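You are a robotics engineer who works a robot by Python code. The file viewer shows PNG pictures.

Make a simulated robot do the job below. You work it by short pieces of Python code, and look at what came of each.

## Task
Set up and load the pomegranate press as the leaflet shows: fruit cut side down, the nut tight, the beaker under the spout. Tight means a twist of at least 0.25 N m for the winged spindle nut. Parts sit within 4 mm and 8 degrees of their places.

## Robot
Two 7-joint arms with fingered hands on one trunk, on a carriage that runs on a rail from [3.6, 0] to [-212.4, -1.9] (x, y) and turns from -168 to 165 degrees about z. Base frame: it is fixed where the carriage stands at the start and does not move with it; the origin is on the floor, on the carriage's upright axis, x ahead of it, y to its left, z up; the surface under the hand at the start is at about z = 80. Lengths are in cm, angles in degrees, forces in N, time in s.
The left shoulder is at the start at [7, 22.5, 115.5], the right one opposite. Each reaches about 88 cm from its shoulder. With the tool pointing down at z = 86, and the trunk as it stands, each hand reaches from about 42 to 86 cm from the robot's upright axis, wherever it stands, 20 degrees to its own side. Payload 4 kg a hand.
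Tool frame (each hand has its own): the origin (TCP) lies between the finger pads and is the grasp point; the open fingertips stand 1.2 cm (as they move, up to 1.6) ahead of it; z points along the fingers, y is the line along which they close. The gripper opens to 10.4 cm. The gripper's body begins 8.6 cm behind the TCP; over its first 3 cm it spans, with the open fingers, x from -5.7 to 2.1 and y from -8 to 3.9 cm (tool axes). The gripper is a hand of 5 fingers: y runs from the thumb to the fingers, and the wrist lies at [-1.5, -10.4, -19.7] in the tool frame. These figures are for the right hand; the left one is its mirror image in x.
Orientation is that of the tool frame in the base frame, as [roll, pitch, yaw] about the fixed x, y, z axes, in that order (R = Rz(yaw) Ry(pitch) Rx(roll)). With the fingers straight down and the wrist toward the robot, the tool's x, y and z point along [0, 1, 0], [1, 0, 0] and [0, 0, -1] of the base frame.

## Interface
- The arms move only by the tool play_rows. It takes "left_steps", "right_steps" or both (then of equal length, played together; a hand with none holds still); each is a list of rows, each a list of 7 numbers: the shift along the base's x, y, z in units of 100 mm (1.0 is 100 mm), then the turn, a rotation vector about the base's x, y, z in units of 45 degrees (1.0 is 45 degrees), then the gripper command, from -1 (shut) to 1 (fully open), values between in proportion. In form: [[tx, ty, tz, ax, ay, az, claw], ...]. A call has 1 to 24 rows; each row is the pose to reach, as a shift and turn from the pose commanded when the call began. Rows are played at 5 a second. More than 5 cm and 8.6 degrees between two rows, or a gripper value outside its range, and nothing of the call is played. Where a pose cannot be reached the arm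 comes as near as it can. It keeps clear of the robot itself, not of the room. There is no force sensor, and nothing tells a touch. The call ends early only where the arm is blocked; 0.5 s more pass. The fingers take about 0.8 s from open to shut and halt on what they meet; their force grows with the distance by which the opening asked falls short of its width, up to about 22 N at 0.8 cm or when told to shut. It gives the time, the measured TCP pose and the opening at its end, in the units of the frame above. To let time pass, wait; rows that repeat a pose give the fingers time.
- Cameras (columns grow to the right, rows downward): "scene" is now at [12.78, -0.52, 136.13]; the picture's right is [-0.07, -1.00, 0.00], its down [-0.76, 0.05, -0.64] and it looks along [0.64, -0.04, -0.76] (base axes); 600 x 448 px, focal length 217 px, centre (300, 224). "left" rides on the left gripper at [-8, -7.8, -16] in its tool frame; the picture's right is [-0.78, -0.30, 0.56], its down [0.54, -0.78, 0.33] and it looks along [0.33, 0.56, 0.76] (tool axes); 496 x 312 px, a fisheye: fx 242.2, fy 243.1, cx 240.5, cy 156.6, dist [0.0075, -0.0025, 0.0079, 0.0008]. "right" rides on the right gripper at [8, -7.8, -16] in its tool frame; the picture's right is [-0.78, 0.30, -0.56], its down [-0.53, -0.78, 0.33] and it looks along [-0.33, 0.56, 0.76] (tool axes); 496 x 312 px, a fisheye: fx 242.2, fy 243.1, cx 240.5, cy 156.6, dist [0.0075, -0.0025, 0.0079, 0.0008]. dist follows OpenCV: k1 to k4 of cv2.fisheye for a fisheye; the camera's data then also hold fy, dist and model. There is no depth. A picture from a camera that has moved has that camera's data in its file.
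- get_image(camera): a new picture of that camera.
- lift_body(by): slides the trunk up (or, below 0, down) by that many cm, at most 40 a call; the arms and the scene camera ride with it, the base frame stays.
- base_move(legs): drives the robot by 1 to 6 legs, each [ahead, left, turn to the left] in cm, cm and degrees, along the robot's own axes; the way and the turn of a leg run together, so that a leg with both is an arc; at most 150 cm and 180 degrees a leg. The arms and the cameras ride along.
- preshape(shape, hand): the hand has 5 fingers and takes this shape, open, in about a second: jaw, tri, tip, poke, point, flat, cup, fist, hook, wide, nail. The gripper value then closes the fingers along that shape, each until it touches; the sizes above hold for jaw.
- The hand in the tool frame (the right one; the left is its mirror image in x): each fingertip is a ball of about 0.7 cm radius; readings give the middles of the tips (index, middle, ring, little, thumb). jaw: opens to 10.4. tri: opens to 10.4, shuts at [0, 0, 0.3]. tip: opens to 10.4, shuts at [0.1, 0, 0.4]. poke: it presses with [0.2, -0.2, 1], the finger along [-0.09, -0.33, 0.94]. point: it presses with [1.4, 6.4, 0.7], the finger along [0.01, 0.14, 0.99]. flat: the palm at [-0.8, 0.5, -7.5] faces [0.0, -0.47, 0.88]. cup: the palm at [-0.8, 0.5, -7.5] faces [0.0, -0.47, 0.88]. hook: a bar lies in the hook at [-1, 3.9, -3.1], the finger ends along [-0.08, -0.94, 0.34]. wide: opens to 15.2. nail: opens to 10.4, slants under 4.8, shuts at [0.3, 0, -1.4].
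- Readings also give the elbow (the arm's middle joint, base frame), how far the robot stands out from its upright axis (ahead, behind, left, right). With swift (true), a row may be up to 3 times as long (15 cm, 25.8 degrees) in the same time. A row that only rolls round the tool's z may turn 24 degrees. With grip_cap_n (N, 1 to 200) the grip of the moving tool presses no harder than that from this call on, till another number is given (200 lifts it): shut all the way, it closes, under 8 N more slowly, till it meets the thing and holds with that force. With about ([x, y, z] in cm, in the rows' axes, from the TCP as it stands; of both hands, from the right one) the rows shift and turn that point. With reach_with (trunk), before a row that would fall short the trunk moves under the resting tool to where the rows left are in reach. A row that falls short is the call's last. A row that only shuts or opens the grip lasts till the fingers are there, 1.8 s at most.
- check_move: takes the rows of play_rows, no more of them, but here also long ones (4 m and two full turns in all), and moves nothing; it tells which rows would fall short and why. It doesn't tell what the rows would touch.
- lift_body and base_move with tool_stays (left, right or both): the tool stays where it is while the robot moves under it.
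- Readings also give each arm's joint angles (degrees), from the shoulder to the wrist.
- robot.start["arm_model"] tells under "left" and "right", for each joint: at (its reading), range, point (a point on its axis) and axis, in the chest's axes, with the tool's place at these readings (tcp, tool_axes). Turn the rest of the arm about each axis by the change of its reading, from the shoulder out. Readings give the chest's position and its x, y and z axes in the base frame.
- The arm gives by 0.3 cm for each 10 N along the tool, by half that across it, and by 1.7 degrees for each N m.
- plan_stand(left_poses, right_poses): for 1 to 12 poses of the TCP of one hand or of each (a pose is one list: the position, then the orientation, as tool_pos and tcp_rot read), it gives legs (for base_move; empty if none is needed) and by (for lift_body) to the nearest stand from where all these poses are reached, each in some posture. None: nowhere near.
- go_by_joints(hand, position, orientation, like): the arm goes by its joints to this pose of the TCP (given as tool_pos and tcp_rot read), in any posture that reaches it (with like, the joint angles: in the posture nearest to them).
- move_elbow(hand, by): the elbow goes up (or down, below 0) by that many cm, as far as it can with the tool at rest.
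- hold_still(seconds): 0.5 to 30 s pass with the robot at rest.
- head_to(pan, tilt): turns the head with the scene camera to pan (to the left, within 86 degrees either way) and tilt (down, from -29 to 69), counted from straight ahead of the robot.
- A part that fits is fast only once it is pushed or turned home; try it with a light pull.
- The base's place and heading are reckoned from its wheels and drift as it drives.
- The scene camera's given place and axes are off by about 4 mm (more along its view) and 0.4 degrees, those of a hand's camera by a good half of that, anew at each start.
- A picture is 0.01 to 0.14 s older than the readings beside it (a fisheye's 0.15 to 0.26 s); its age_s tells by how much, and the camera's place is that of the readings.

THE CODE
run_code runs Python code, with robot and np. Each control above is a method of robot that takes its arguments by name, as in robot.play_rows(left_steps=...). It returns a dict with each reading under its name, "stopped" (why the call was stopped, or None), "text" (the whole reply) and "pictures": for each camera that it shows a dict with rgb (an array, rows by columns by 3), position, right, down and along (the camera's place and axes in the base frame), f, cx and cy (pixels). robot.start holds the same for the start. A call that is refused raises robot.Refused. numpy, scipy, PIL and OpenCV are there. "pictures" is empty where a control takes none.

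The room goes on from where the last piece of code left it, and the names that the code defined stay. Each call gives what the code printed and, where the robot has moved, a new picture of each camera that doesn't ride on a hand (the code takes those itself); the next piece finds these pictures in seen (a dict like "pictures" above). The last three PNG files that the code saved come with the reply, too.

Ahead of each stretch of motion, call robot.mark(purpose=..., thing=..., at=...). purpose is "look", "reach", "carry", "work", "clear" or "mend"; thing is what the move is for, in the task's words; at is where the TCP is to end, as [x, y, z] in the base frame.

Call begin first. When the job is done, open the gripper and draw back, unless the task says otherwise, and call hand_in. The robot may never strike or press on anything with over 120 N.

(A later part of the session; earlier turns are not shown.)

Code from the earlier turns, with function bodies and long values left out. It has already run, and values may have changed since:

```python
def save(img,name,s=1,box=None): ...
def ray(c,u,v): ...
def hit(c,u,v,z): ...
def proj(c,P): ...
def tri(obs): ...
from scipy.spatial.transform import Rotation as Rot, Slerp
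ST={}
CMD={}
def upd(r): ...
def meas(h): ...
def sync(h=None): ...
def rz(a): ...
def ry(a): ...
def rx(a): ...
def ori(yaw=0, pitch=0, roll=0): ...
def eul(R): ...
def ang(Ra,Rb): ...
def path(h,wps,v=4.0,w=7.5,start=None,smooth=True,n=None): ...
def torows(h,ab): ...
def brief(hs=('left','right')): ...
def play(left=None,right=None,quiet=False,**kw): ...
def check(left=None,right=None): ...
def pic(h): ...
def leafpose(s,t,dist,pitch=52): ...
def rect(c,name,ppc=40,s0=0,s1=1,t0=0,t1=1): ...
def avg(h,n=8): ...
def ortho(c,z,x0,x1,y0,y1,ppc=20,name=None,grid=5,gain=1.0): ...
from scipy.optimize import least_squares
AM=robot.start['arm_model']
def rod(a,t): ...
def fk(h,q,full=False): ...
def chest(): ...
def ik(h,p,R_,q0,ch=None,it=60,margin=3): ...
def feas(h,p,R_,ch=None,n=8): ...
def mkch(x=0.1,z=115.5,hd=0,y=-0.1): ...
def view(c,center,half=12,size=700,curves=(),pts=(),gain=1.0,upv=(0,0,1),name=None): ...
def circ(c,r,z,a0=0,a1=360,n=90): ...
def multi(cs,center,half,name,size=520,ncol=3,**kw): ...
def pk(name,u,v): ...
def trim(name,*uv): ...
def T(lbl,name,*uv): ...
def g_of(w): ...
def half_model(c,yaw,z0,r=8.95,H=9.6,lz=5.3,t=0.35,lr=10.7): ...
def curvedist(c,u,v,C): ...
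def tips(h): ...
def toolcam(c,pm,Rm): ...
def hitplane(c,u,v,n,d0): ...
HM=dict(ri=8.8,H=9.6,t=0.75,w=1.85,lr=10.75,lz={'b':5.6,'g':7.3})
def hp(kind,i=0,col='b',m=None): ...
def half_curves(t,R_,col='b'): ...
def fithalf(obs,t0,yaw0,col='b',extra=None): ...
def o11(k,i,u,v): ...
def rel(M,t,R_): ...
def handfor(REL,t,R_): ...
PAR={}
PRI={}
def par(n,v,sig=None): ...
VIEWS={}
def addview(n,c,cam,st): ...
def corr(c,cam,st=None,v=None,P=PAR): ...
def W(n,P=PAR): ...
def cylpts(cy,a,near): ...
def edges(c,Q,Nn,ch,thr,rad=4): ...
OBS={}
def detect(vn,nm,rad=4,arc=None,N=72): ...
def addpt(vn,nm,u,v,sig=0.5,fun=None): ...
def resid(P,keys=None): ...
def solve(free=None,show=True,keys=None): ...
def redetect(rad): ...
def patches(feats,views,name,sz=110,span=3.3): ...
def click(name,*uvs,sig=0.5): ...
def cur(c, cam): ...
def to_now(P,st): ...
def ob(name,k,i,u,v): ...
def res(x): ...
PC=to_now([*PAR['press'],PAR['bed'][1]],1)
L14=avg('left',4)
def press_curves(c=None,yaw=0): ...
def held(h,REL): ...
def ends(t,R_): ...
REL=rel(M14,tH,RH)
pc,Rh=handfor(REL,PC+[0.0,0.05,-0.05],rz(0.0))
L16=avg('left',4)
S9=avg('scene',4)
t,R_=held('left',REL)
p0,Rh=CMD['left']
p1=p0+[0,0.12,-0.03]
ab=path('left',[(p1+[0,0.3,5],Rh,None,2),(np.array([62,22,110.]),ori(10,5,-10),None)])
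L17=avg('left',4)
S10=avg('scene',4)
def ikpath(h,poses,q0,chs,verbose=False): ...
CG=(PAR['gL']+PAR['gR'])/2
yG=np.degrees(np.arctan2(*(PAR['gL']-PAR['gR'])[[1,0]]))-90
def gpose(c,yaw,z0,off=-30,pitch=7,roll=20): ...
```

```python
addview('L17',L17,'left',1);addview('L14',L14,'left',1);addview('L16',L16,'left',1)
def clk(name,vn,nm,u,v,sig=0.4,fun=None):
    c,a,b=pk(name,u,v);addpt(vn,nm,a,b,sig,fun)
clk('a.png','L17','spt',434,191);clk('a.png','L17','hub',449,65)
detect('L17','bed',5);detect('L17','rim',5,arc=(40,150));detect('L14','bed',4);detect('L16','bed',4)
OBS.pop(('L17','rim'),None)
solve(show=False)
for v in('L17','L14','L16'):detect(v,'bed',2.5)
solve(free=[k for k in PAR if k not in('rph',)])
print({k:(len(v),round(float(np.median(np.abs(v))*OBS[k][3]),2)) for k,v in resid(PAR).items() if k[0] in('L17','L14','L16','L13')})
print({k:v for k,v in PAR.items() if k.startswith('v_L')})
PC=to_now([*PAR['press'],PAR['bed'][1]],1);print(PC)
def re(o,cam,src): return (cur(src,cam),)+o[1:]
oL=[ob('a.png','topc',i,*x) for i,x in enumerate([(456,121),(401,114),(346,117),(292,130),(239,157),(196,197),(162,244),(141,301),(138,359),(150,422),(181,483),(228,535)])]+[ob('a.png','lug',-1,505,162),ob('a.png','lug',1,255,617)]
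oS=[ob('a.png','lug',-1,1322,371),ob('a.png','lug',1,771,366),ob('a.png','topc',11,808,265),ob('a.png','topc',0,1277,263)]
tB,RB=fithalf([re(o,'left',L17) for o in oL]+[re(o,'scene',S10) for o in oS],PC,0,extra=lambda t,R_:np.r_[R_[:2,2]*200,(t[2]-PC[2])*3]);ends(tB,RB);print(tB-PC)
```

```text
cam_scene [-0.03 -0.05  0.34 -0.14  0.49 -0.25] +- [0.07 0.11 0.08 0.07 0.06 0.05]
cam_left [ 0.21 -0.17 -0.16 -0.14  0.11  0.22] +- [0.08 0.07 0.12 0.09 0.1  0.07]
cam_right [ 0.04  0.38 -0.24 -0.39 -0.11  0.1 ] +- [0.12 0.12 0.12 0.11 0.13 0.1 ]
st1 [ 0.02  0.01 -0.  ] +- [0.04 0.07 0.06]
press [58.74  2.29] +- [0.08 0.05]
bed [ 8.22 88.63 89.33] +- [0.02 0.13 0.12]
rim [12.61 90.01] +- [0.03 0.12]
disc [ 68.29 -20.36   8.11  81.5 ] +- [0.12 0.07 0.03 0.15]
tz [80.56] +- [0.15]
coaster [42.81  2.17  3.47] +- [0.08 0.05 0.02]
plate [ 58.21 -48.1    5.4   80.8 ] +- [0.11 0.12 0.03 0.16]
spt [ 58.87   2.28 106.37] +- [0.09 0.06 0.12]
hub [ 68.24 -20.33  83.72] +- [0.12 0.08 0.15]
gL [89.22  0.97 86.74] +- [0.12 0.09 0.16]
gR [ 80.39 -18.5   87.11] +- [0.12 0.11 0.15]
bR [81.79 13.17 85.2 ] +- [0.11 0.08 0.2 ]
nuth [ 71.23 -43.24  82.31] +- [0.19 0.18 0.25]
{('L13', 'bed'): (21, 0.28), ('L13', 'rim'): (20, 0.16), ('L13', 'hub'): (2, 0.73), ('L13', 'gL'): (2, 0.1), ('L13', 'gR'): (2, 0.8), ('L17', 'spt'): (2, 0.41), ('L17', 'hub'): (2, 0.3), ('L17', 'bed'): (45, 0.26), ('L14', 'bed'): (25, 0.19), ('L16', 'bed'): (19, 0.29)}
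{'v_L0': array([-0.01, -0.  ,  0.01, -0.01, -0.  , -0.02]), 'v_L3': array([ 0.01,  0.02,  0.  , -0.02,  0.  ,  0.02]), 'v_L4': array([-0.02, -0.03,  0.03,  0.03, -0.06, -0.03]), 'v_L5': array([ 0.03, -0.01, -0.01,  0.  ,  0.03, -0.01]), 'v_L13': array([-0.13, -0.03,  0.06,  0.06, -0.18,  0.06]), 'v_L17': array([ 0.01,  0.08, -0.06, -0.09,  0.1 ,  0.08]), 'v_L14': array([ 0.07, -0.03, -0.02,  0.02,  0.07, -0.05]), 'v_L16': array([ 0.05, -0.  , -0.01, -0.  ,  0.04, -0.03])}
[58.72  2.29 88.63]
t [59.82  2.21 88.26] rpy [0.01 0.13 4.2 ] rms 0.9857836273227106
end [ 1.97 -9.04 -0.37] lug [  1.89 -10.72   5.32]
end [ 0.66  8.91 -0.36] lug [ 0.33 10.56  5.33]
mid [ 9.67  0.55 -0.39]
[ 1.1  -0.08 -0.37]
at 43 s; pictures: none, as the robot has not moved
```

```python
def pol(a): return np.array([np.cos(np.radians(a)),np.sin(np.radians(a)),0])
Cp=np.array([58.85,2.3,95.3]);Rp=ori(-12,0,-22)
pe=Cp+7.85*pol(-12);ps=pe+[1.9,0,0]
robot.mark(purpose='mend',thing='basket half with black lugs',at=list(pe))
ab=path('left',[(np.array([69,6,104.]),ori(-6,2,-20),None),(ps+[0,0,6],Rp,None,2.5),(ps+[0,0,5],Rp,None,1),(ps,Rp,None,1.7)])
check(left=ab)
play(left=ab)
print(ST['left_fingertips'])
if np.linalg.norm(meas('left')[0]-ps)<0.4:
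    play(left=path('left',[(pe,Rp,None)],v=0.3))
print(ST['left_fingertips'])
L18=avg('left',4);S11=avg('scene',4)
multi([cur(L18,'left'),cur(S11,'scene')],[62,2.3,93],14,'a.png',size=700,ncol=2,gain=1.3)
```

```text
11 rows: every row is in reach
left fingertips at the last pose, as now bent (base frame): [[70.4, -0.4, 95.1], [70.6, 1.1, 94.6], [70.9, 2.8, 94.3], [71.5, 4.6, 94.8], [66.2, 1.0, 95.0]]
TEXT: ["left joints allow a turn about the tool's z of: [190.0, -140.0]"]
left t 45.5 pos [68.22  0.56 95.49] err [-0.21 -0.11  0.19] rot err 0.4 w 2.97 J [50.8, 82.3, -51.9, 109.6, 65.9, -52.4, 63.2] elb [42.85, 38.31, 112.95]
[[-0.5, 2.23, 0.41], [1.18, 2.13, 0.33], [2.86, 2.07, 0.01], [4.28, 2.3, -1.17], [0.0, -2.2, 0.29]]
TEXT: ["left joints allow a turn about the tool's z of: [200.0, -130.0]"]
left t 47.4 pos [66.63  0.58 95.29] err [ 0.1  -0.09 -0.01] rot err 0.3 w 2.89 J [49.7, 84.4, -52.1, 113.6, 64.3, -51.8, 66.8] elb [41.97, 39.29, 113.59]
[[-0.62, 2.18, 0.42], [1.09, 2.39, 0.48], [2.78, 2.14, -0.01], [4.28, 2.3, -1.17], [0.0, -2.2, 0.29]]
at 47 s; pictures: scene, a.png
```

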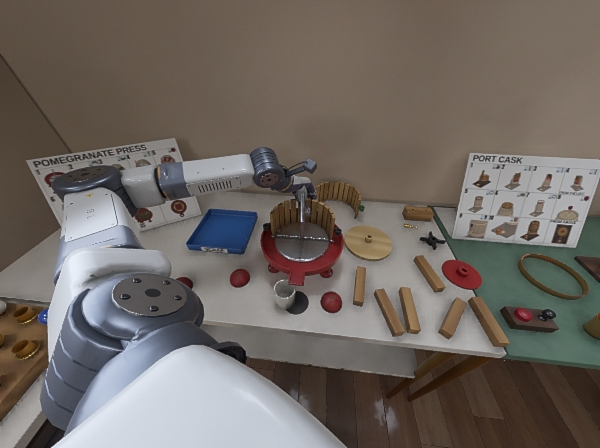

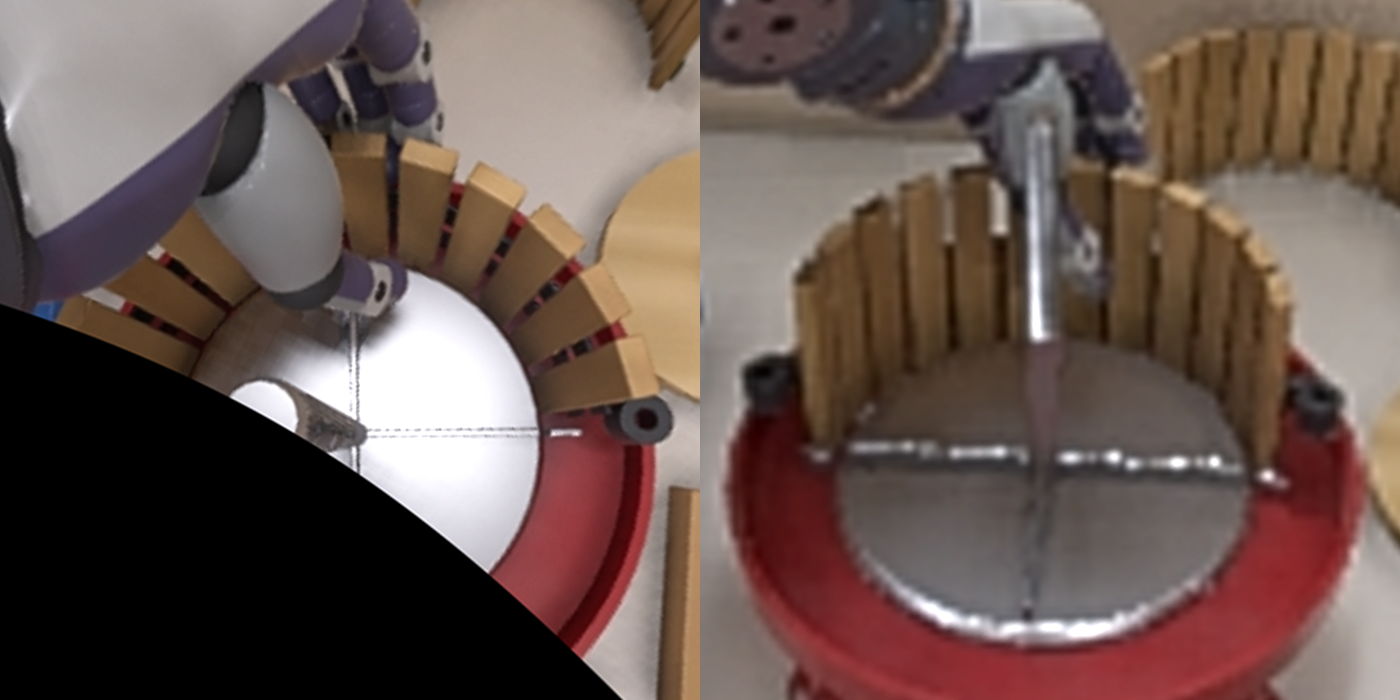

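```python
obs=[ob('a.png','top',i,*x) for i,x in enumerate([(624,369),(598,300),(553,241),(492,196),(426,170),(355,160)])]
obs+=[ob('a.png','bot',i,*x) for i,x in enumerate([(538,394),(523,350),(495,313),(457,284)])]+[ob('a.png','lug',-1,646,419)]
obs+=[ob('a.png','lug',-1,1317,394),ob('a.png','lug',1,768,368),ob('a.png','topc',11,808,272),ob('a.png','topc',0,1279,288),ob('a.png','topc',7,970,170),ob('a.png','topc',8,921,181),ob('a.png','topc',4,1137,177),ob('a.png','topc',3,1184,192)]
tB,RB=fithalf(obs,PC,0);ends(tB,RB);print(tB-PC)
print('rib',hit(*pk('a.png',580,433),89.2),hit(*pk('a.png',357,433),89.6))
print((tips('left')-tB)@RB)
```

```text
t [58.94  2.32 88.41] rpy [-0.29 -0.39  2.57] rms 0.7907951320813347
end [ 0.84 -8.95 -0.17] lug [  0.66 -10.6    5.52]
end [ 0.04  9.03 -0.26] lug [-0.3  10.71  5.42]
mid [ 8.81  0.41 -0.16]
[ 0.22  0.03 -0.22]
rib [58.75 -7.65 89.2 ] [58.75  2.27 89.6 ]
[[ 9.58 -3.36  6.65]
 [10.17 -1.9   5.96]
 [10.36 -0.14  5.78]
 [10.96  1.59  6.3 ]
 [ 5.49 -1.68  6.56]]
at 47 s; pictures: none, as the robot has not moved
```

```python
play(left=path('left',[(pe+[-0.42,-0.15,0],Rp,None)],v=0.22))
print(ST['left_fingertips'])
L19=avg('left',4);S11=avg('scene',4)
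multi([cur(L19,'left'),cur(S11,'scene')],[62,2.3,93],14,'a.png',size=700,ncol=2,gain=1.3)
```

```text
TEXT: ["left joints allow a turn about the tool's z of: [30.0, -130.0]"]
left t 48.5 pos [66.41  0.52 95.46] err [0.3  0.   0.16] rot err 0.6 w 2.86 J [49.5, 84.7, -52.0, 114.4, 63.7, -51.6, 67.6] elb [42.15, 39.19, 113.9]
[[-0.62, 2.18, 0.42], [1.11, 2.38, 0.39], [2.78, 2.14, -0.01], [4.28, 2.3, -1.17], [0.0, -2.2, 0.29]]
at 48 s; pictures: scene, a.png
```

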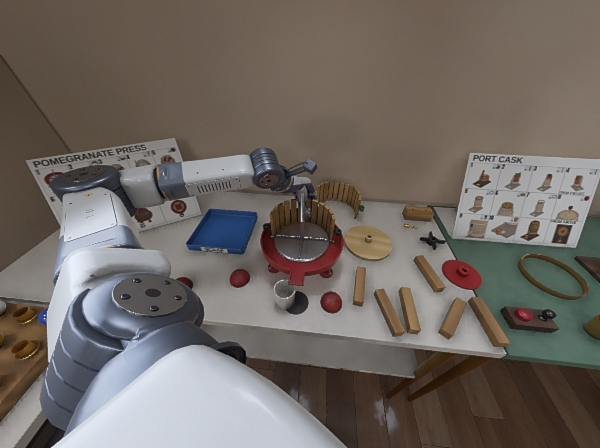

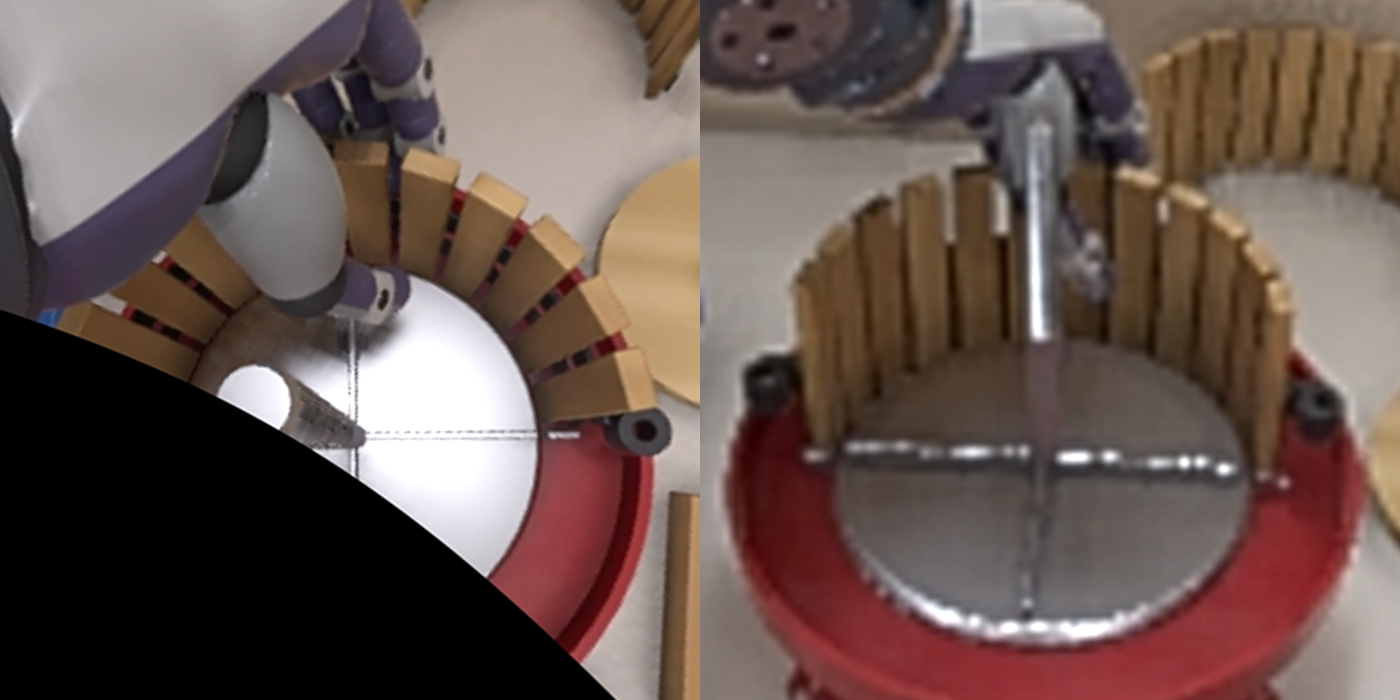

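```python
play(left=path('left',[(pe+[-0.62,-0.2,0],Rp,None)],v=0.22))
print(ST['left_fingertips'])
L20=avg('left',4);S11=avg('scene',4)
multi([cur(L20,'left'),cur(S11,'scene')],[62,2.3,93],14,'a.png',size=700,ncol=2,gain=1.3)
```

```text
TEXT: ["left joints allow a turn about the tool's z of: [30.0, -130.0]"]
left t 49.2 pos [66.28  0.42 95.57] err [ 0.37 -0.05  0.27] rot err 0.8 w 2.93 J [49.5, 84.8, -52.0, 114.7, 63.4, -51.6, 67.8] elb [42.15, 39.19, 113.9]
[[-0.59, 2.06, 0.43], [1.11, 2.38, 0.39], [2.78, 2.14, -0.01], [4.28, 2.3, -1.17], [0.0, -2.2, 0.29]]
at 49 s; pictures: scene, a.png
```

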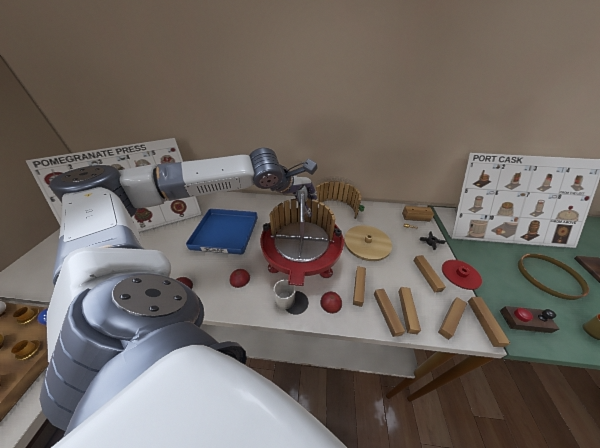

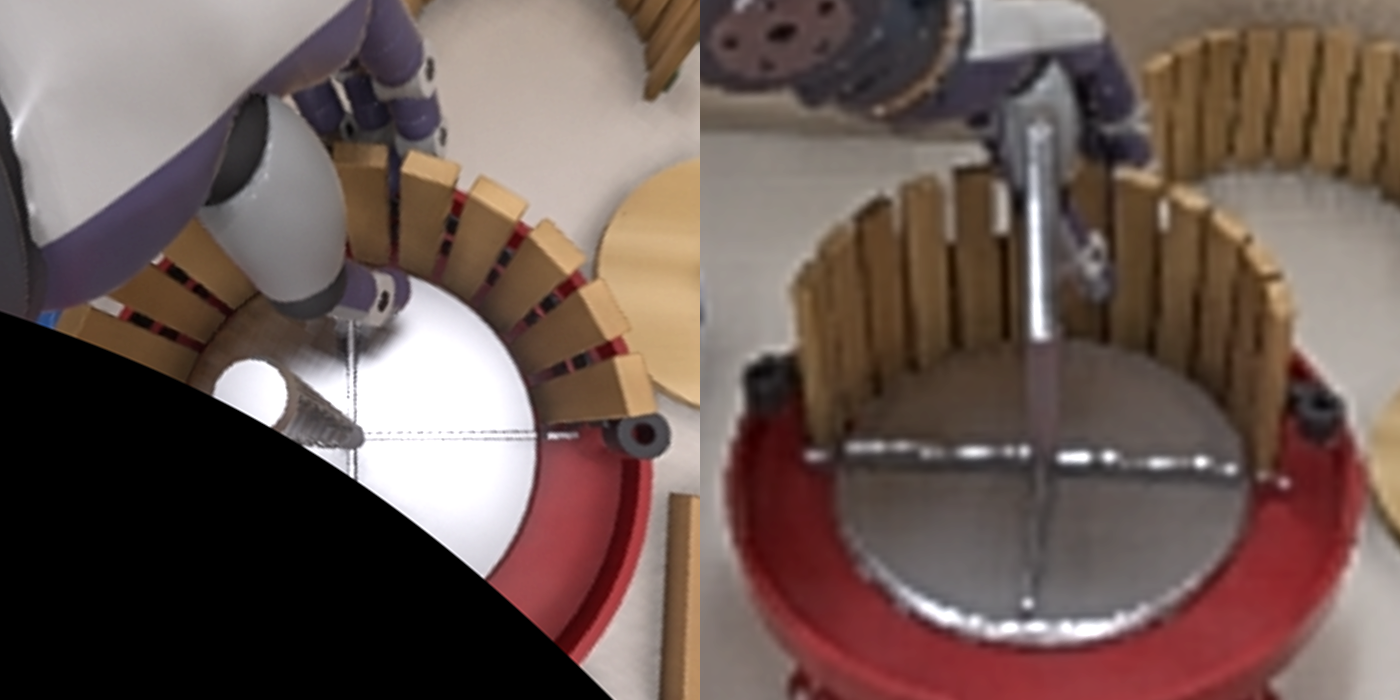

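```python
robot.mark(purpose='clear',thing='basket half with black lugs',at=[50,34,107])
p0=CMD['left'][0]
ab=path('left',[(p0+[1.7,0.2,0.3],Rp,None,0.9),(p0+[1.9,0.5,7],Rp,None,2.3),(np.array([65,16,107.]),ori(-15,0,-15),None),(np.array([50,34,107.]),ori(-30,0,0),None)])
check(left=ab)
play(left=ab)
L21=avg('left',4);S12=avg('scene',4)
robot.mark(purpose='reach',thing='basket half with green lugs',at=[90.5,-16,87.4])
r=robot.base_move(legs=[[0,0,66]],tool_stays='left');upd(r);print(r['stopped'])
r=robot.head_to(pan=-36,tilt=44);upd(r);sync()
print(ST['robot x, y, heading'],ST['chest position']);brief()
S13=avg('scene');L22=avg('left',4);R2=avg('right',4)
save(L22,'a.png',2);save(R2,'b.png',2)
```

```text
15 rows: every row is in reach
left fingertips at the last pose, as now bent (base frame): [[51.4, 32.4, 106.6], [52.5, 33.8, 106.6], [53.2, 35.3, 107.0], [54.1, 36.6, 108.2], [48.0, 35.1, 106.7]]
TEXT: ["left joints allow a turn about the tool's z of: [170.0, -200.0]"]
left t 52.8 pos [ 49.74  33.92 107.03] err [-0.26 -0.08  0.03] rot err 0.3 w 2.71 J [83.9, 142.3, -68.9, 120.4, 112.6, -66.3, -14.7] elb [10.7, 47.28, 119.18]
None
[0.16, 0.13, 29.5] [-0.02, -0.01, 115.79]
left t 64.2 pos [ 50.24  33.2  107.11] err [0. 0. 0.] rot err 0.0 w 2.71 J [82.7, 26.7, -59.6, 85.2, 84.3, -79.4, -5.3] elb [14.98, 50.12, 112.9]
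right t 64.2 pos [ 62.44   2.53 124.03] err [0. 0. 0.] rot err 0.0 w 10.37 J [99.2, 48.4, -51.0, 94.3, -107.6, 108.0, -143.2] elb [49.5, -25.73, 121.12]
at 64 s; pictures: scene, a.png, b.png
```

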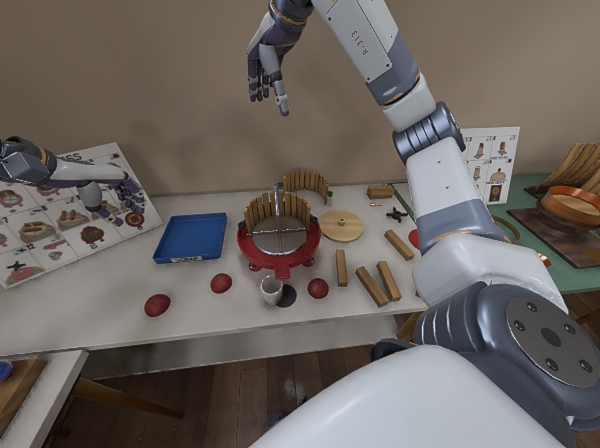

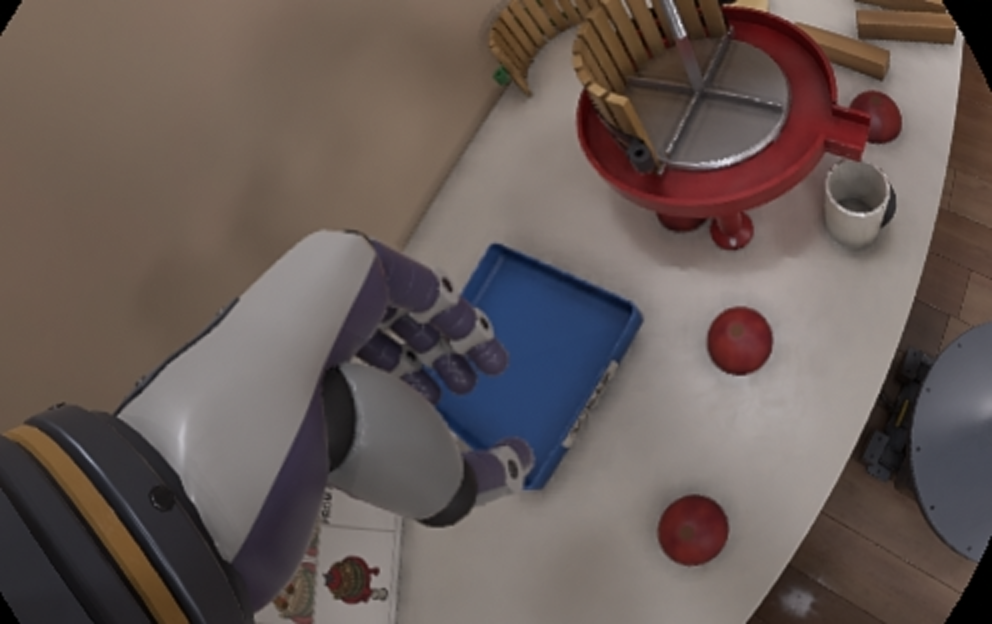

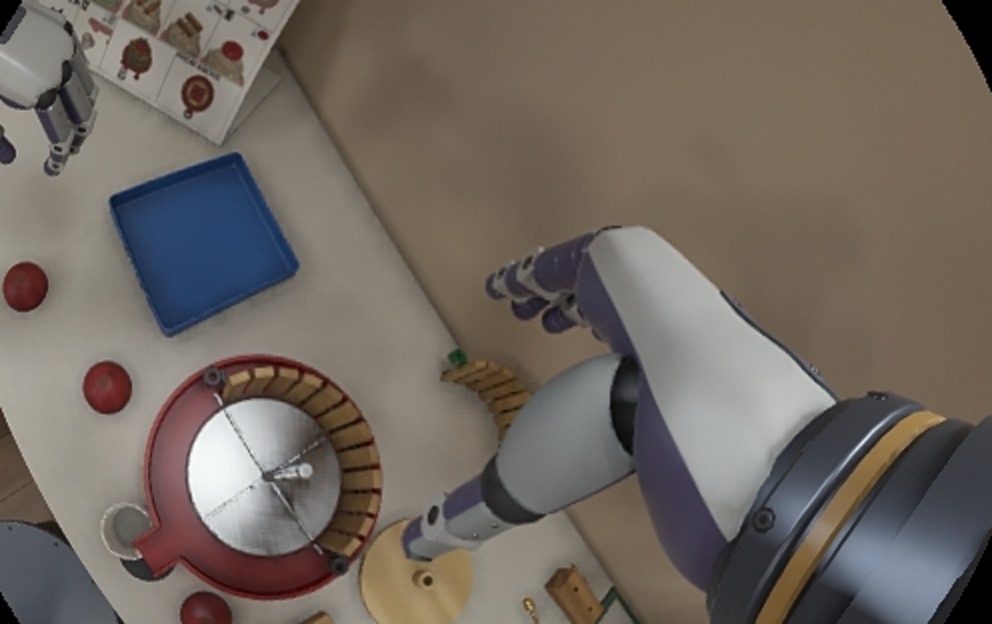

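```python
c=cur(L22,'left')
for uv in [(657,212),(668,227),(683,231),(700,226),(731,249),(711,236),(752,231)]:
    print(uv,hit(c,uv[0]/2,uv[1]/2,80.4))
multi([c,cur(L21,'left'),cur(S13,'scene')],[58,8,82],11,'a.png',gain=1.5)
```

```text
(657, 212) [61.82 11.69 80.4 ]
(668, 227) [59.89 12.87 80.4 ]
(683, 231) [58.2  12.72 80.4 ]
(700, 226) [56.79 11.58 80.4 ]
(731, 249) [52.82 12.7  80.4 ]
(711, 236) [55.26 12.18 80.4 ]
(752, 231) [51.65 10.17 80.4 ]
at 64 s; pictures: a.png
```

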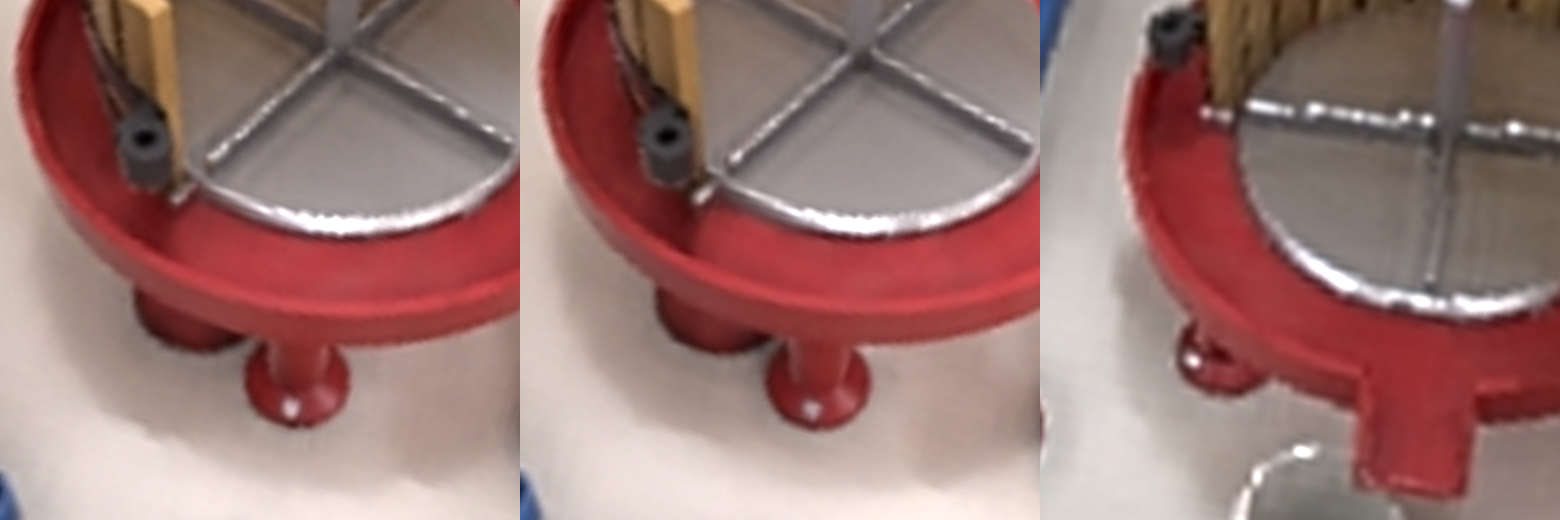

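```python
par('st2',[0,0,0],[.5,.5,.6])
addview('S13',S13,'scene',2);addview('L22',L22,'left',2);addview('R2',R2,'right',2);addview('L21',L21,'left',1);addview('L20',L20,'left',1)
def det_all(vn,names,rad):
    for nm in names.split(): detect(vn,nm,rad)
for rad in(6,2.5):
    det_all('S13','bed disc coaster',rad);detect('L22','bed',rad,arc=(100,260));detect('L21','bed',rad,arc=(100,260));det_all('R2','bed rim disc',rad);detect('L20','bed',rad)
    solve(free=['st2','v_S13','v_L22','v_R2','v_L21','v_L20'],keys=[k for k in OBS if k[0] in('S13','L22','R2','L21','L20')])
par('bL2',[58.7,13,94.1]);par('bR2',[58.8,-8.3,94.1])
patches(['spt','hub','gL','bL2','bR2'],['S13','L21','L22','R2','L20'],'a.png',sz=120)
```

```text
st2 [ 0.07 -0.03  0.03] +- [0.04 0.11 0.1 ]
st2 [ 0.08 -0.06  0.06] +- [0.04 0.1  0.1 ]
at 64 s; pictures: a.png
```

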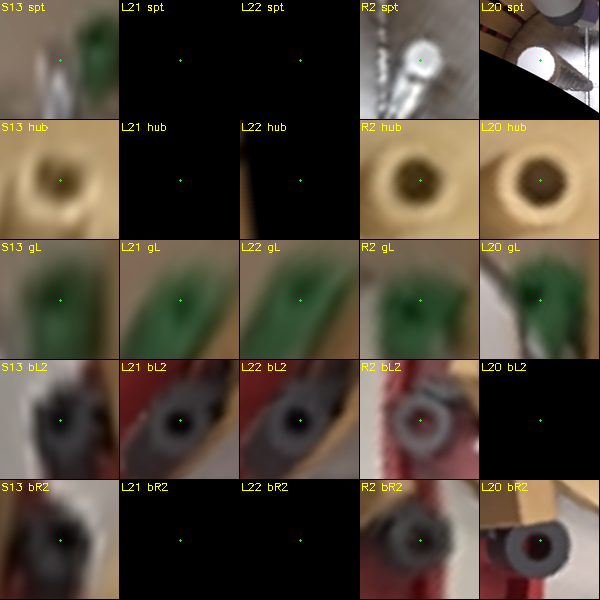

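```python
click('a.png',(424,58),(536,65),(417,181),(543,181),(180,423),(297,422),(420,423),(538,546),(421,541),sig=0.4)
click('a.png',(58,422),(62,537),(411,312),(531,297),sig=0.7)
solve(free=[k for k in PAR if k not in('rph',)],show=False)
for k in ('cam_scene','cam_left','cam_right','st1','st2','press','bed','tz','spt','gL','gR','bL2','bR2'): print(k,PAR[k])
CG=to_now((PAR['gL']+PAR['gR'])/2,2);yG=np.degrees(np.arctan2(*(PAR['gL']-PAR['gR'])[[1,0]]))-90-PAR['st2'][2];print(CG,yG)
gG,RG=gpose(CG,yG,80.2)
p1=np.array([80,-16,101.])
ab=path('right',[(p1,RG,g_of(3.0))],v=3.5,w=6.5)
check(right=ab+path('right',[(gG+[0,0,5],RG,None),(gG,RG,None)],start=ab[-1]))
robot.mark(purpose='reach',thing='basket half with green lugs',at=list(gG))
play(right=ab)
R3=avg('right',4);save(R3,'a.png',3)
```

```text
cam_scene [-0.1  -0.02  0.42 -0.15  0.5  -0.27]
cam_left [ 0.16 -0.24  0.08 -0.09  0.05  0.2 ]
cam_right [-0.07  0.17 -0.26 -0.39  0.06  0.01]
st1 [ 0.06 -0.04 -0.01]
st2 [ 0.07 -0.    0.04]
press [58.98  2.36]
bed [ 8.25 88.33 89.04]
tz [80.23]
spt [ 59.02   2.36 106.21]
gL [89.42  1.1  86.67]
gR [ 80.69 -18.52  86.87]
bL2 [58.79 13.13 93.95]
bR2 [58.94 -8.25 93.96]
[84.98 -8.77 86.77] -24.037128442546237
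19 rows: every row is in reach
right fingertips at the last pose, as now bent (base frame): [[94.2, -20.2, 88.0], [93.0, -21.3, 87.3], [91.6, -22.3, 87.1], [89.8, -23.2, 88.4], [86.9, -11.2, 86.4]]
TEXT: ["right joints allow a turn about the tool's z of: [130.0, -80.0]"]
right t 67.5 pos [ 80.02 -15.85 100.93] err [ 0.02  0.15 -0.07] rot err 0.4 w 3.08 J [72.1, 64.9, -63.4, 91.0, -145.4, 94.0, -73.1] elb [45.95, -34.43, 112.14]
at 67 s; pictures: scene, a.png
```

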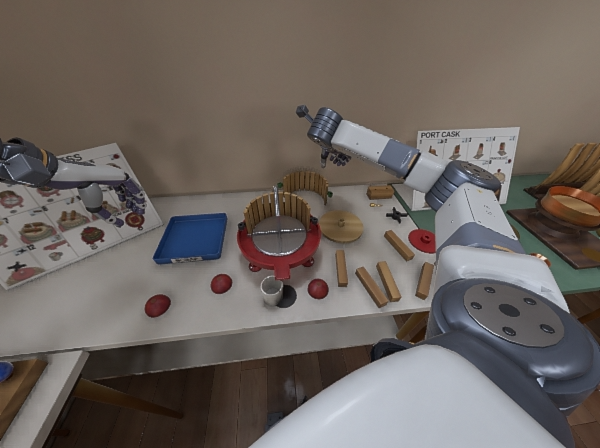

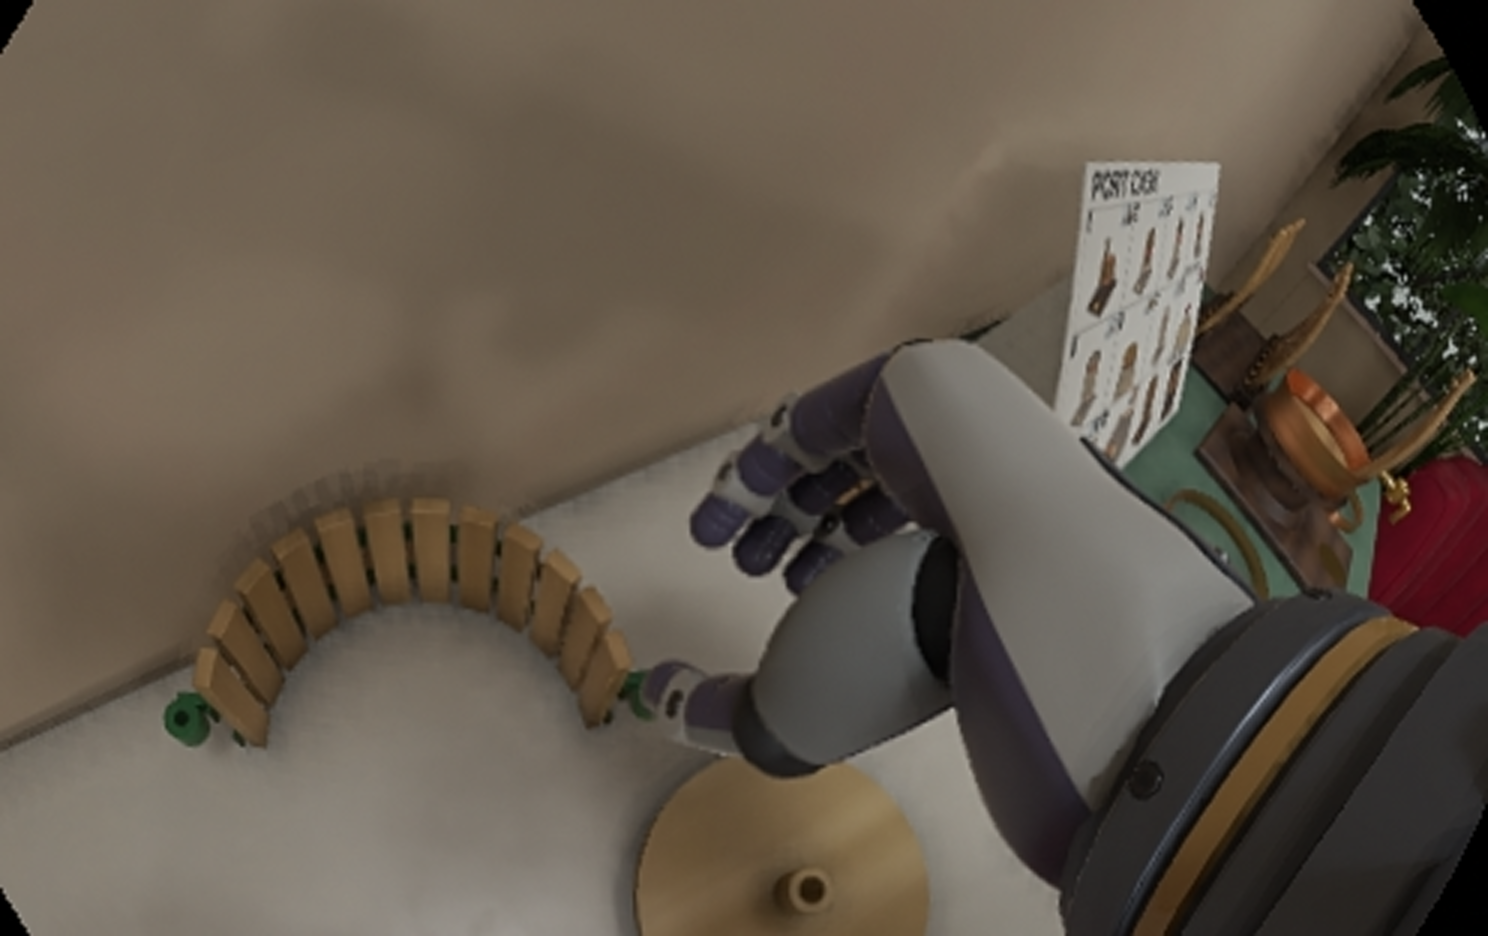

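```python
addview('R3',R3,'right',2);addpt('R3','gL',184/3-.33,718/3-.33,0.4);addpt('R3','hub',811/3-.33,891/3-.33,0.4);detect('R3','disc',5)
print(proj(W('R3'),[PAR['gL'],PAR['hub']])*3+1)
HM['lz']['g']=7.2
ab=path('right',[(gG+[-1.5,0,7.5],RG,None),(gG+[-0.2,0,5],RG,None,1.5)],v=3)
play(right=ab)
print(ST['right_fingertips'],ST['chest position'])
R4=avg('right',4)
tG=np.r_[CG[:2],79.9]
multi([cur(R3,'right'),cur(R4,'right')],[88,-10,85],12,'a.png',size=700,ncol=2,gain=1.3,curves=half_curves(tG,rz(yG),'g'),pts=tips('right'))
```

```text
[[186.79 724.93]
 [824.05 890.13]]
TEXT: ["right joints allow a turn about the tool's z of: [40.0, -70.0]"]
right t 69.1 pos [ 90.15 -16.1   92.38] err [ 0.09 -0.04 -0.02] rot err 0.2 w 2.8 J [70.6, 50.8, -66.5, 58.5, -150.2, 73.7, -78.9] elb [48.61, -27.27, 109.18]
[[0.58, 2.21, 0.33], [-1.07, 2.29, 0.42], [-2.74, 2.18, 0.03], [-4.23, 2.48, -1.14], [0.02, -2.27, 0.29]] [-0.01, 0.04, 116.01]
at 69 s; pictures: scene, a.png
```

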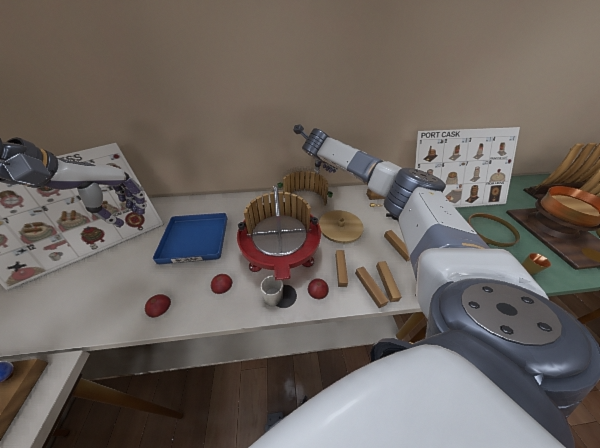

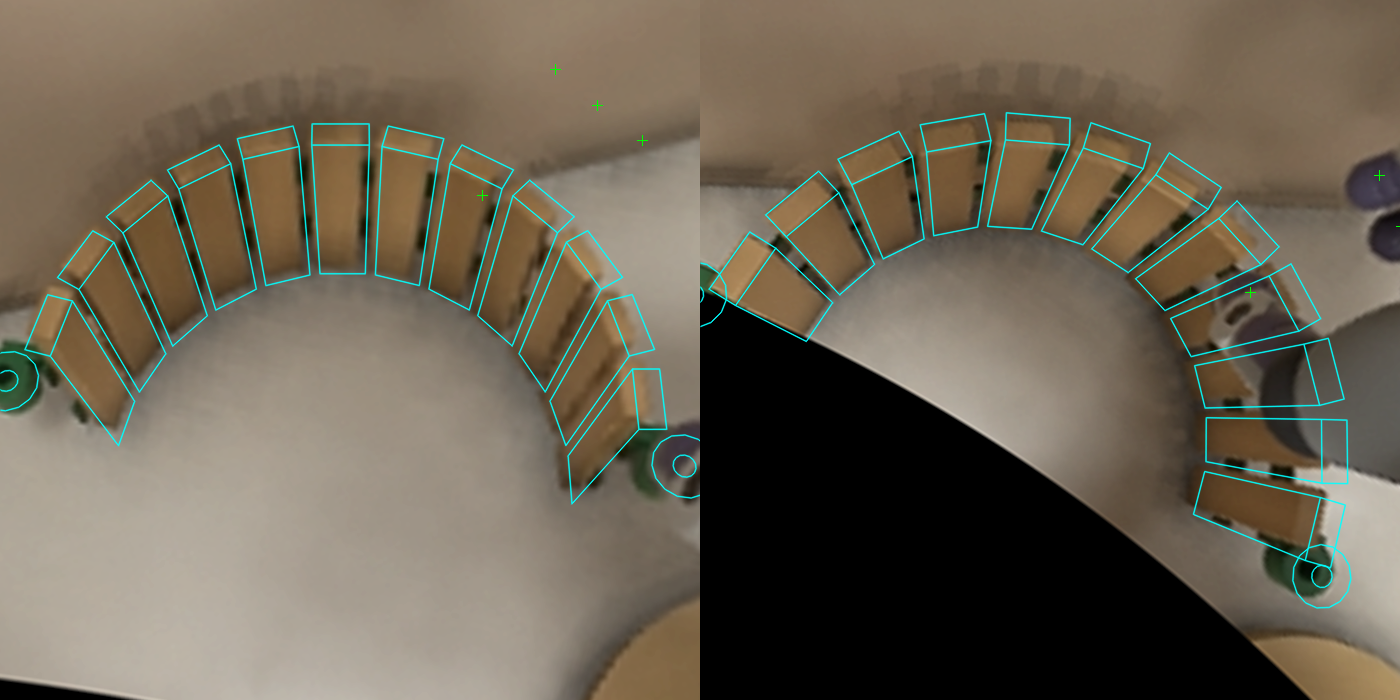

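```python
addview('R4',R4,'right',2);clk('a.png','R4','gR',1308,571)
for k in PAR:
    if k.startswith('v_'): PRI[k]=(PRI[k][0],np.array([.07,.07,.07,.1,.1,.1]))
def addview(n,c,cam,st):
    VIEWS[n]=(c,cam,st);par('v_'+n,[0]*6,[.07,.07,.07,.1,.1,.1])
oo=[ob('a.png','top',i,*x) for i,x in ((0,(1298,519)),(10,(797,198)),(9,(868,166)),(8,(945,146)),(7,(1026,140)),(6,(1103,153)),(5,(1170,190)))]+[ob('a.png','lug',-1,1308,571)]
detect('R4','disc',5)
def full(show=('cam_scene','cam_left','cam_right','st1','st2','press','bed','tz','spt')):
    solve(free=[k for k in PAR if k not in('rph',)],show=False)
    for k in show: print(k,PAR[k])
full();detect('R3','disc',2.5);full(show=('cam_scene','cam_left','cam_right','st1','st2','press','bed','tz','spt','gL','gR','hub','v_R3','v_R4','v_R2','v_R0','v_L13'))
CG=to_now((PAR['gL']+PAR['gR'])/2,2);yG=np.degrees(np.arctan2(*(PAR['gL']-PAR['gR'])[[1,0]]))-90-PAR['st2'][2];print(CG,yG)
tG=np.r_[CG[:2],PAR['tz'][0]]
multi([cur(R4,'right')],[88,-10,85],12,'a.png',size=600,ncol=2,gain=1.3,curves=half_curves(tG,rz(yG),'g'),pts=tips('right'))
```

```text
cam_scene [-0.1  -0.06  0.4  -0.19  0.48 -0.31]
cam_left [ 0.13 -0.21  0.16 -0.08  0.05  0.13]
cam_right [ 0.1   0.04 -0.22 -0.32 -0.01 -0.16]
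st1 [ 0.07 -0.02 -0.01]
st2 [-0.04 -0.02  0.03]
press [59.02  2.39]
bed [ 8.27 88.28 88.95]
tz [80.12]
spt [ 59.1    2.37 106.13]
cam_scene [-0.1  -0.06  0.4  -0.18  0.48 -0.31]
cam_left [ 0.13 -0.21  0.16 -0.07  0.05  0.13]
cam_right [ 0.11  0.05 -0.21 -0.32 -0.02 -0.16]
st1 [ 0.07 -0.02 -0.01]
st2 [-0.04 -0.02  0.03]
press [59.02  2.38]
bed [ 8.27 88.29 88.95]
tz [80.12]
spt [ 59.1    2.37 106.13]
gL [89.54  1.13 86.56]
gR [ 80.78 -18.49  86.81]
hub [ 68.62 -20.37  83.34]
v_R3 [ 0.09  0.01 -0.04 -0.01  0.08 -0.12]
v_R4 [-0.02 -0.03  0.02  0.04 -0.01 -0.01]
v_R2 [-0.04 -0.04 -0.04  0.03 -0.05  0.02]
v_R0 [-0.02  0.06  0.04 -0.14 -0.02  0.07]
v_L13 [-0.14 -0.05  0.12  0.11 -0.22  0.07]
[85.2  -8.7  86.69] -24.086843328382987
at 69 s; pictures: a.png
```

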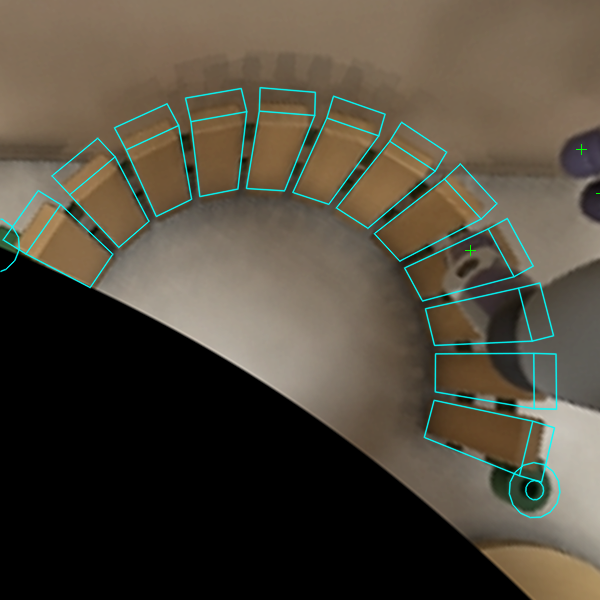

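```python
gG=np.array([90.25,-15.9,86.8])
play(right=path('right',[(gG+[0,0,3.5],RG,None,1.5),(gG,RG,None,1.5)]))
print(ST['right_fingertips'],ST['chest position'])
if np.linalg.norm(meas('right')[0]-gG)<0.45:
    play(right=[(gG,RG,-1)]);print(ST['right_fingertips'])
    R5=avg('right',2);M5=meas('right')
    robot.mark(purpose='carry',thing='basket half with green lugs',at=[51.2,6.8,95.6])
    play(right=path('right',[(gG+[-0.8,0,1.5],RG,None,1.0),(gG+[-4,-2,8],RG,None,2.2),(gG+[-8,-7,15],RG,None,2.8)]))
    print(ST['right_fingertips'])
    R6=avg('right',4);M6=meas('right');S14=avg('scene',3)
    RELG=rel(M5,np.array([85.1,-8.7,79.7]),rz(yG));t,R_=held('right',RELG)
    multi([cur(R6,'right'),cur(S14,'scene')],t+[3,-1,5],14,'a.png',size=700,ncol=2,gain=1.3)
```

```text
TEXT: ["right joints allow a turn about the tool's z of: [30.0, -60.0]"]
right t 70.5 pos [ 90.21 -15.75  86.61] err [-0.04  0.15 -0.19] rot err 0.3 w 2.8 J [66.4, 48.2, -67.9, 53.8, -151.8, 68.0, -75.2] elb [48.81, -26.07, 107.25]
[[0.58, 2.21, 0.33], [-1.07, 2.29, 0.42], [-2.74, 2.18, 0.03], [-4.23, 2.48, -1.14], [0.02, -2.27, 0.29]] [-0.06, 0.03, 116.01]
TEXT: ["right joints allow a turn about the tool's z of: [30.0, -60.0]"]
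right t 72.2 pos [ 90.29 -15.79  86.62] err [ 0.04  0.11 -0.18] rot err 0.3 w 0.05 J [66.4, 48.1, -67.9, 53.7, -151.8, 68.0, -75.2] elb [48.55, -25.87, 107.09]
[[1.33, 0.61, 0.5], [-1.18, 0.59, 0.25], [-2.89, 0.33, 0.14], [-4.3, 0.3, -1.22], [0.1, -1.19, 0.28]]
TEXT: ["right joints allow a turn about the tool's z of: [90.0, -70.0]"]
right t 74.5 pos [ 82.05 -22.81 101.9 ] err [-0.2   0.09  0.1 ] rot err 0.3 w 0.07 J [72.3, 71.0, -62.7, 86.2, -142.8, 86.3, -80.1] elb [43.74, -37.32, 113.0]
[[0.34, 0.72, 0.47], [-1.18, 0.59, 0.25], [-2.78, 0.15, -0.15], [-4.3, 0.3, -1.22], [-0.04, -1.14, 0.3]]
at 75 s; pictures: scene, a.png
```

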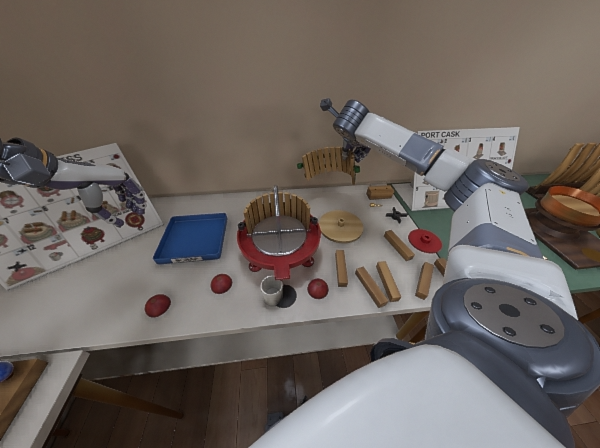

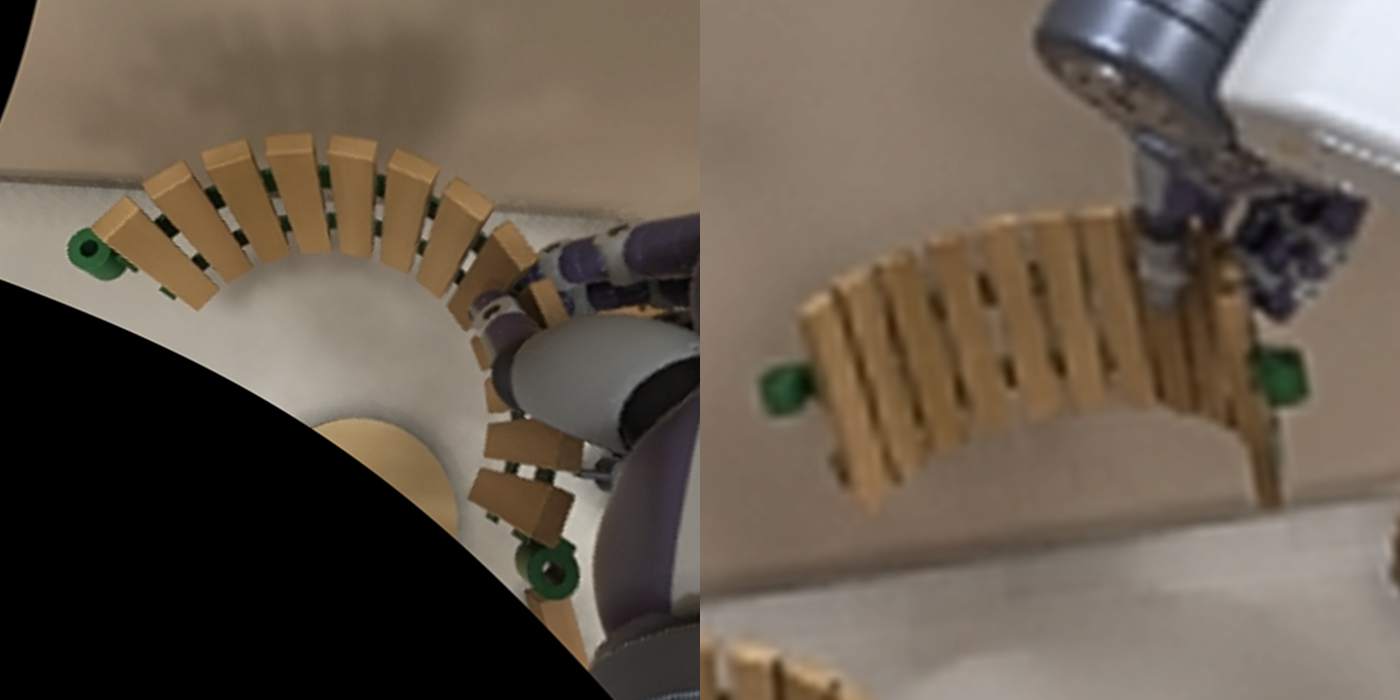

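```python
obs=[ob('a.png','top',11-i,*x) for i,x in enumerate([(120,226),(173,184),(230,160),(291,151),(350,155),(409,170),(462,199),(512,247)])]
obs+=[ob('a.png','bot',11-i,*x) for i,x in enumerate([(208,300),(241,275),(276,258),(316,252),(354,256),(395,267),(432,287),(457,316)])]
obs+=[ob('a.png','bot',1,487,440),ob('a.png','bot',0,475,483),ob('a.png','top',0,547,514),ob('a.png','lug',1,89,247),ob('a.png','lug',-1,553,570)]
obs+=[ob('a.png','lug',1,782,380),ob('a.png','lug',-1,1280,365),ob('a.png','topc',11,817,304),ob('a.png','topc',0,1228,282),ob('a.png','topc',7,1003,222),ob('a.png','topc',6,1053,216),ob('a.png','topc',5,1098,213)]
def res(x):
    m=dict(HM,ri=x[6],H=x[7],lr=x[8],lz={'g':x[9]},t=0.8)
    R_=Rot.from_rotvec(x[3:6]).as_matrix()@rz(yG)
    return np.concatenate([proj(c,R_@hp(k,i,'g',m)+x[:3])[0]-[u,v] for c,k,i,u,v in obs])
s=least_squares(res,[*t,0,0,0,8.6,9.5,10.7,7.2],loss='soft_l1');print(s.x,np.sqrt(np.mean(s.fun**2)))
HM['lz']['g']=7.4
tH,RH=fithalf(obs,t,yG,'g')
print('tips',(tips('right')-tH)@RH)
RELG=rel(M6,tH,RH)
PC=to_now([*PAR['press'],PAR['bed'][1]],2);print(PC)
def gpath(tilt=0):
    wps=[]
    # turn while moving to the right front of the press, then come round in front
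    for c,yw,k in [((74,-22,94),-50,0.3),((68,-22,94.5),-90,0.5),((60,-17,95),-130,0.7),((54,-8,95),-165,0.9),((55,1.5,95),-180,1)]:
        Rt=rz(yw)@Slerp([0,1],Rot.from_matrix([rz(-eul(RH)[2])@RH,np.eye(3)]))(k*(1-tilt)).as_matrix()
        wps.append((*handfor(RELG,c,Rt),None))
    return wps
wps=gpath()
for w in wps: print(w[0],w[1][:,2])
ab=path('right',wps,v=2.5,w=6)
pF,RF=handfor(RELG,PC,rz(180));print(pF,'spindle',RF.T@(PC+[0,0,17.8]-pF))
check(right=ab+path('right',[(pF,RF,None)],start=ab[-1]))
```

```text
[ 77.57 -16.43  93.45  -0.21   0.06  -0.18   8.69   9.55  10.83   7.05] 0.8195320940417977
t [ 77.6  -16.44  93.55] rpy [-12.31  -3.22 -34.33] rms 0.9131438540838601
tips [[ 8.58 -4.13  6.93]
 [ 7.98 -5.42  6.35]
 [ 7.03 -6.75  5.88]
 [ 6.53 -8.55  6.03]
 [ 6.69 -3.88  6.88]]
[59.07  2.38 88.29]
[ 76.26 -29.78 102.04] [ 0.4   0.06 -0.92]
[ 64.4  -29.5  102.31] [ 0.38 -0.2  -0.9 ]
[ 52.12 -20.3  102.56] [ 0.2  -0.42 -0.89]
[ 45.48  -5.9  102.3 ] [-0.06 -0.49 -0.87]
[ 47.27   5.88 102.16] [-0.18 -0.48 -0.86]
[51.34  6.75 95.45] spindle [ 6.68 -8.73 -8.44]
31 rows: right hand would fall short: row 9, 10, 11, 12, 13, 14, 15, 16, 17 (row 9: joint 3, 6 at its end (1 is at the shoulder); short by 1.0 cm and 3.0 degrees; another posture of the arm reaches the last pose; with reach_with the robot looks for a place from which the rows are in reach)
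right fingertips at the last pose, as now bent (base frame): [[50.4, 6.6, 95.2], [51.1, 7.9, 94.5], [52.1, 9.2, 94.1], [52.5, 11.0, 94.3], [52.3, 6.3, 95.1]]
at 75 s; pictures: scene
```

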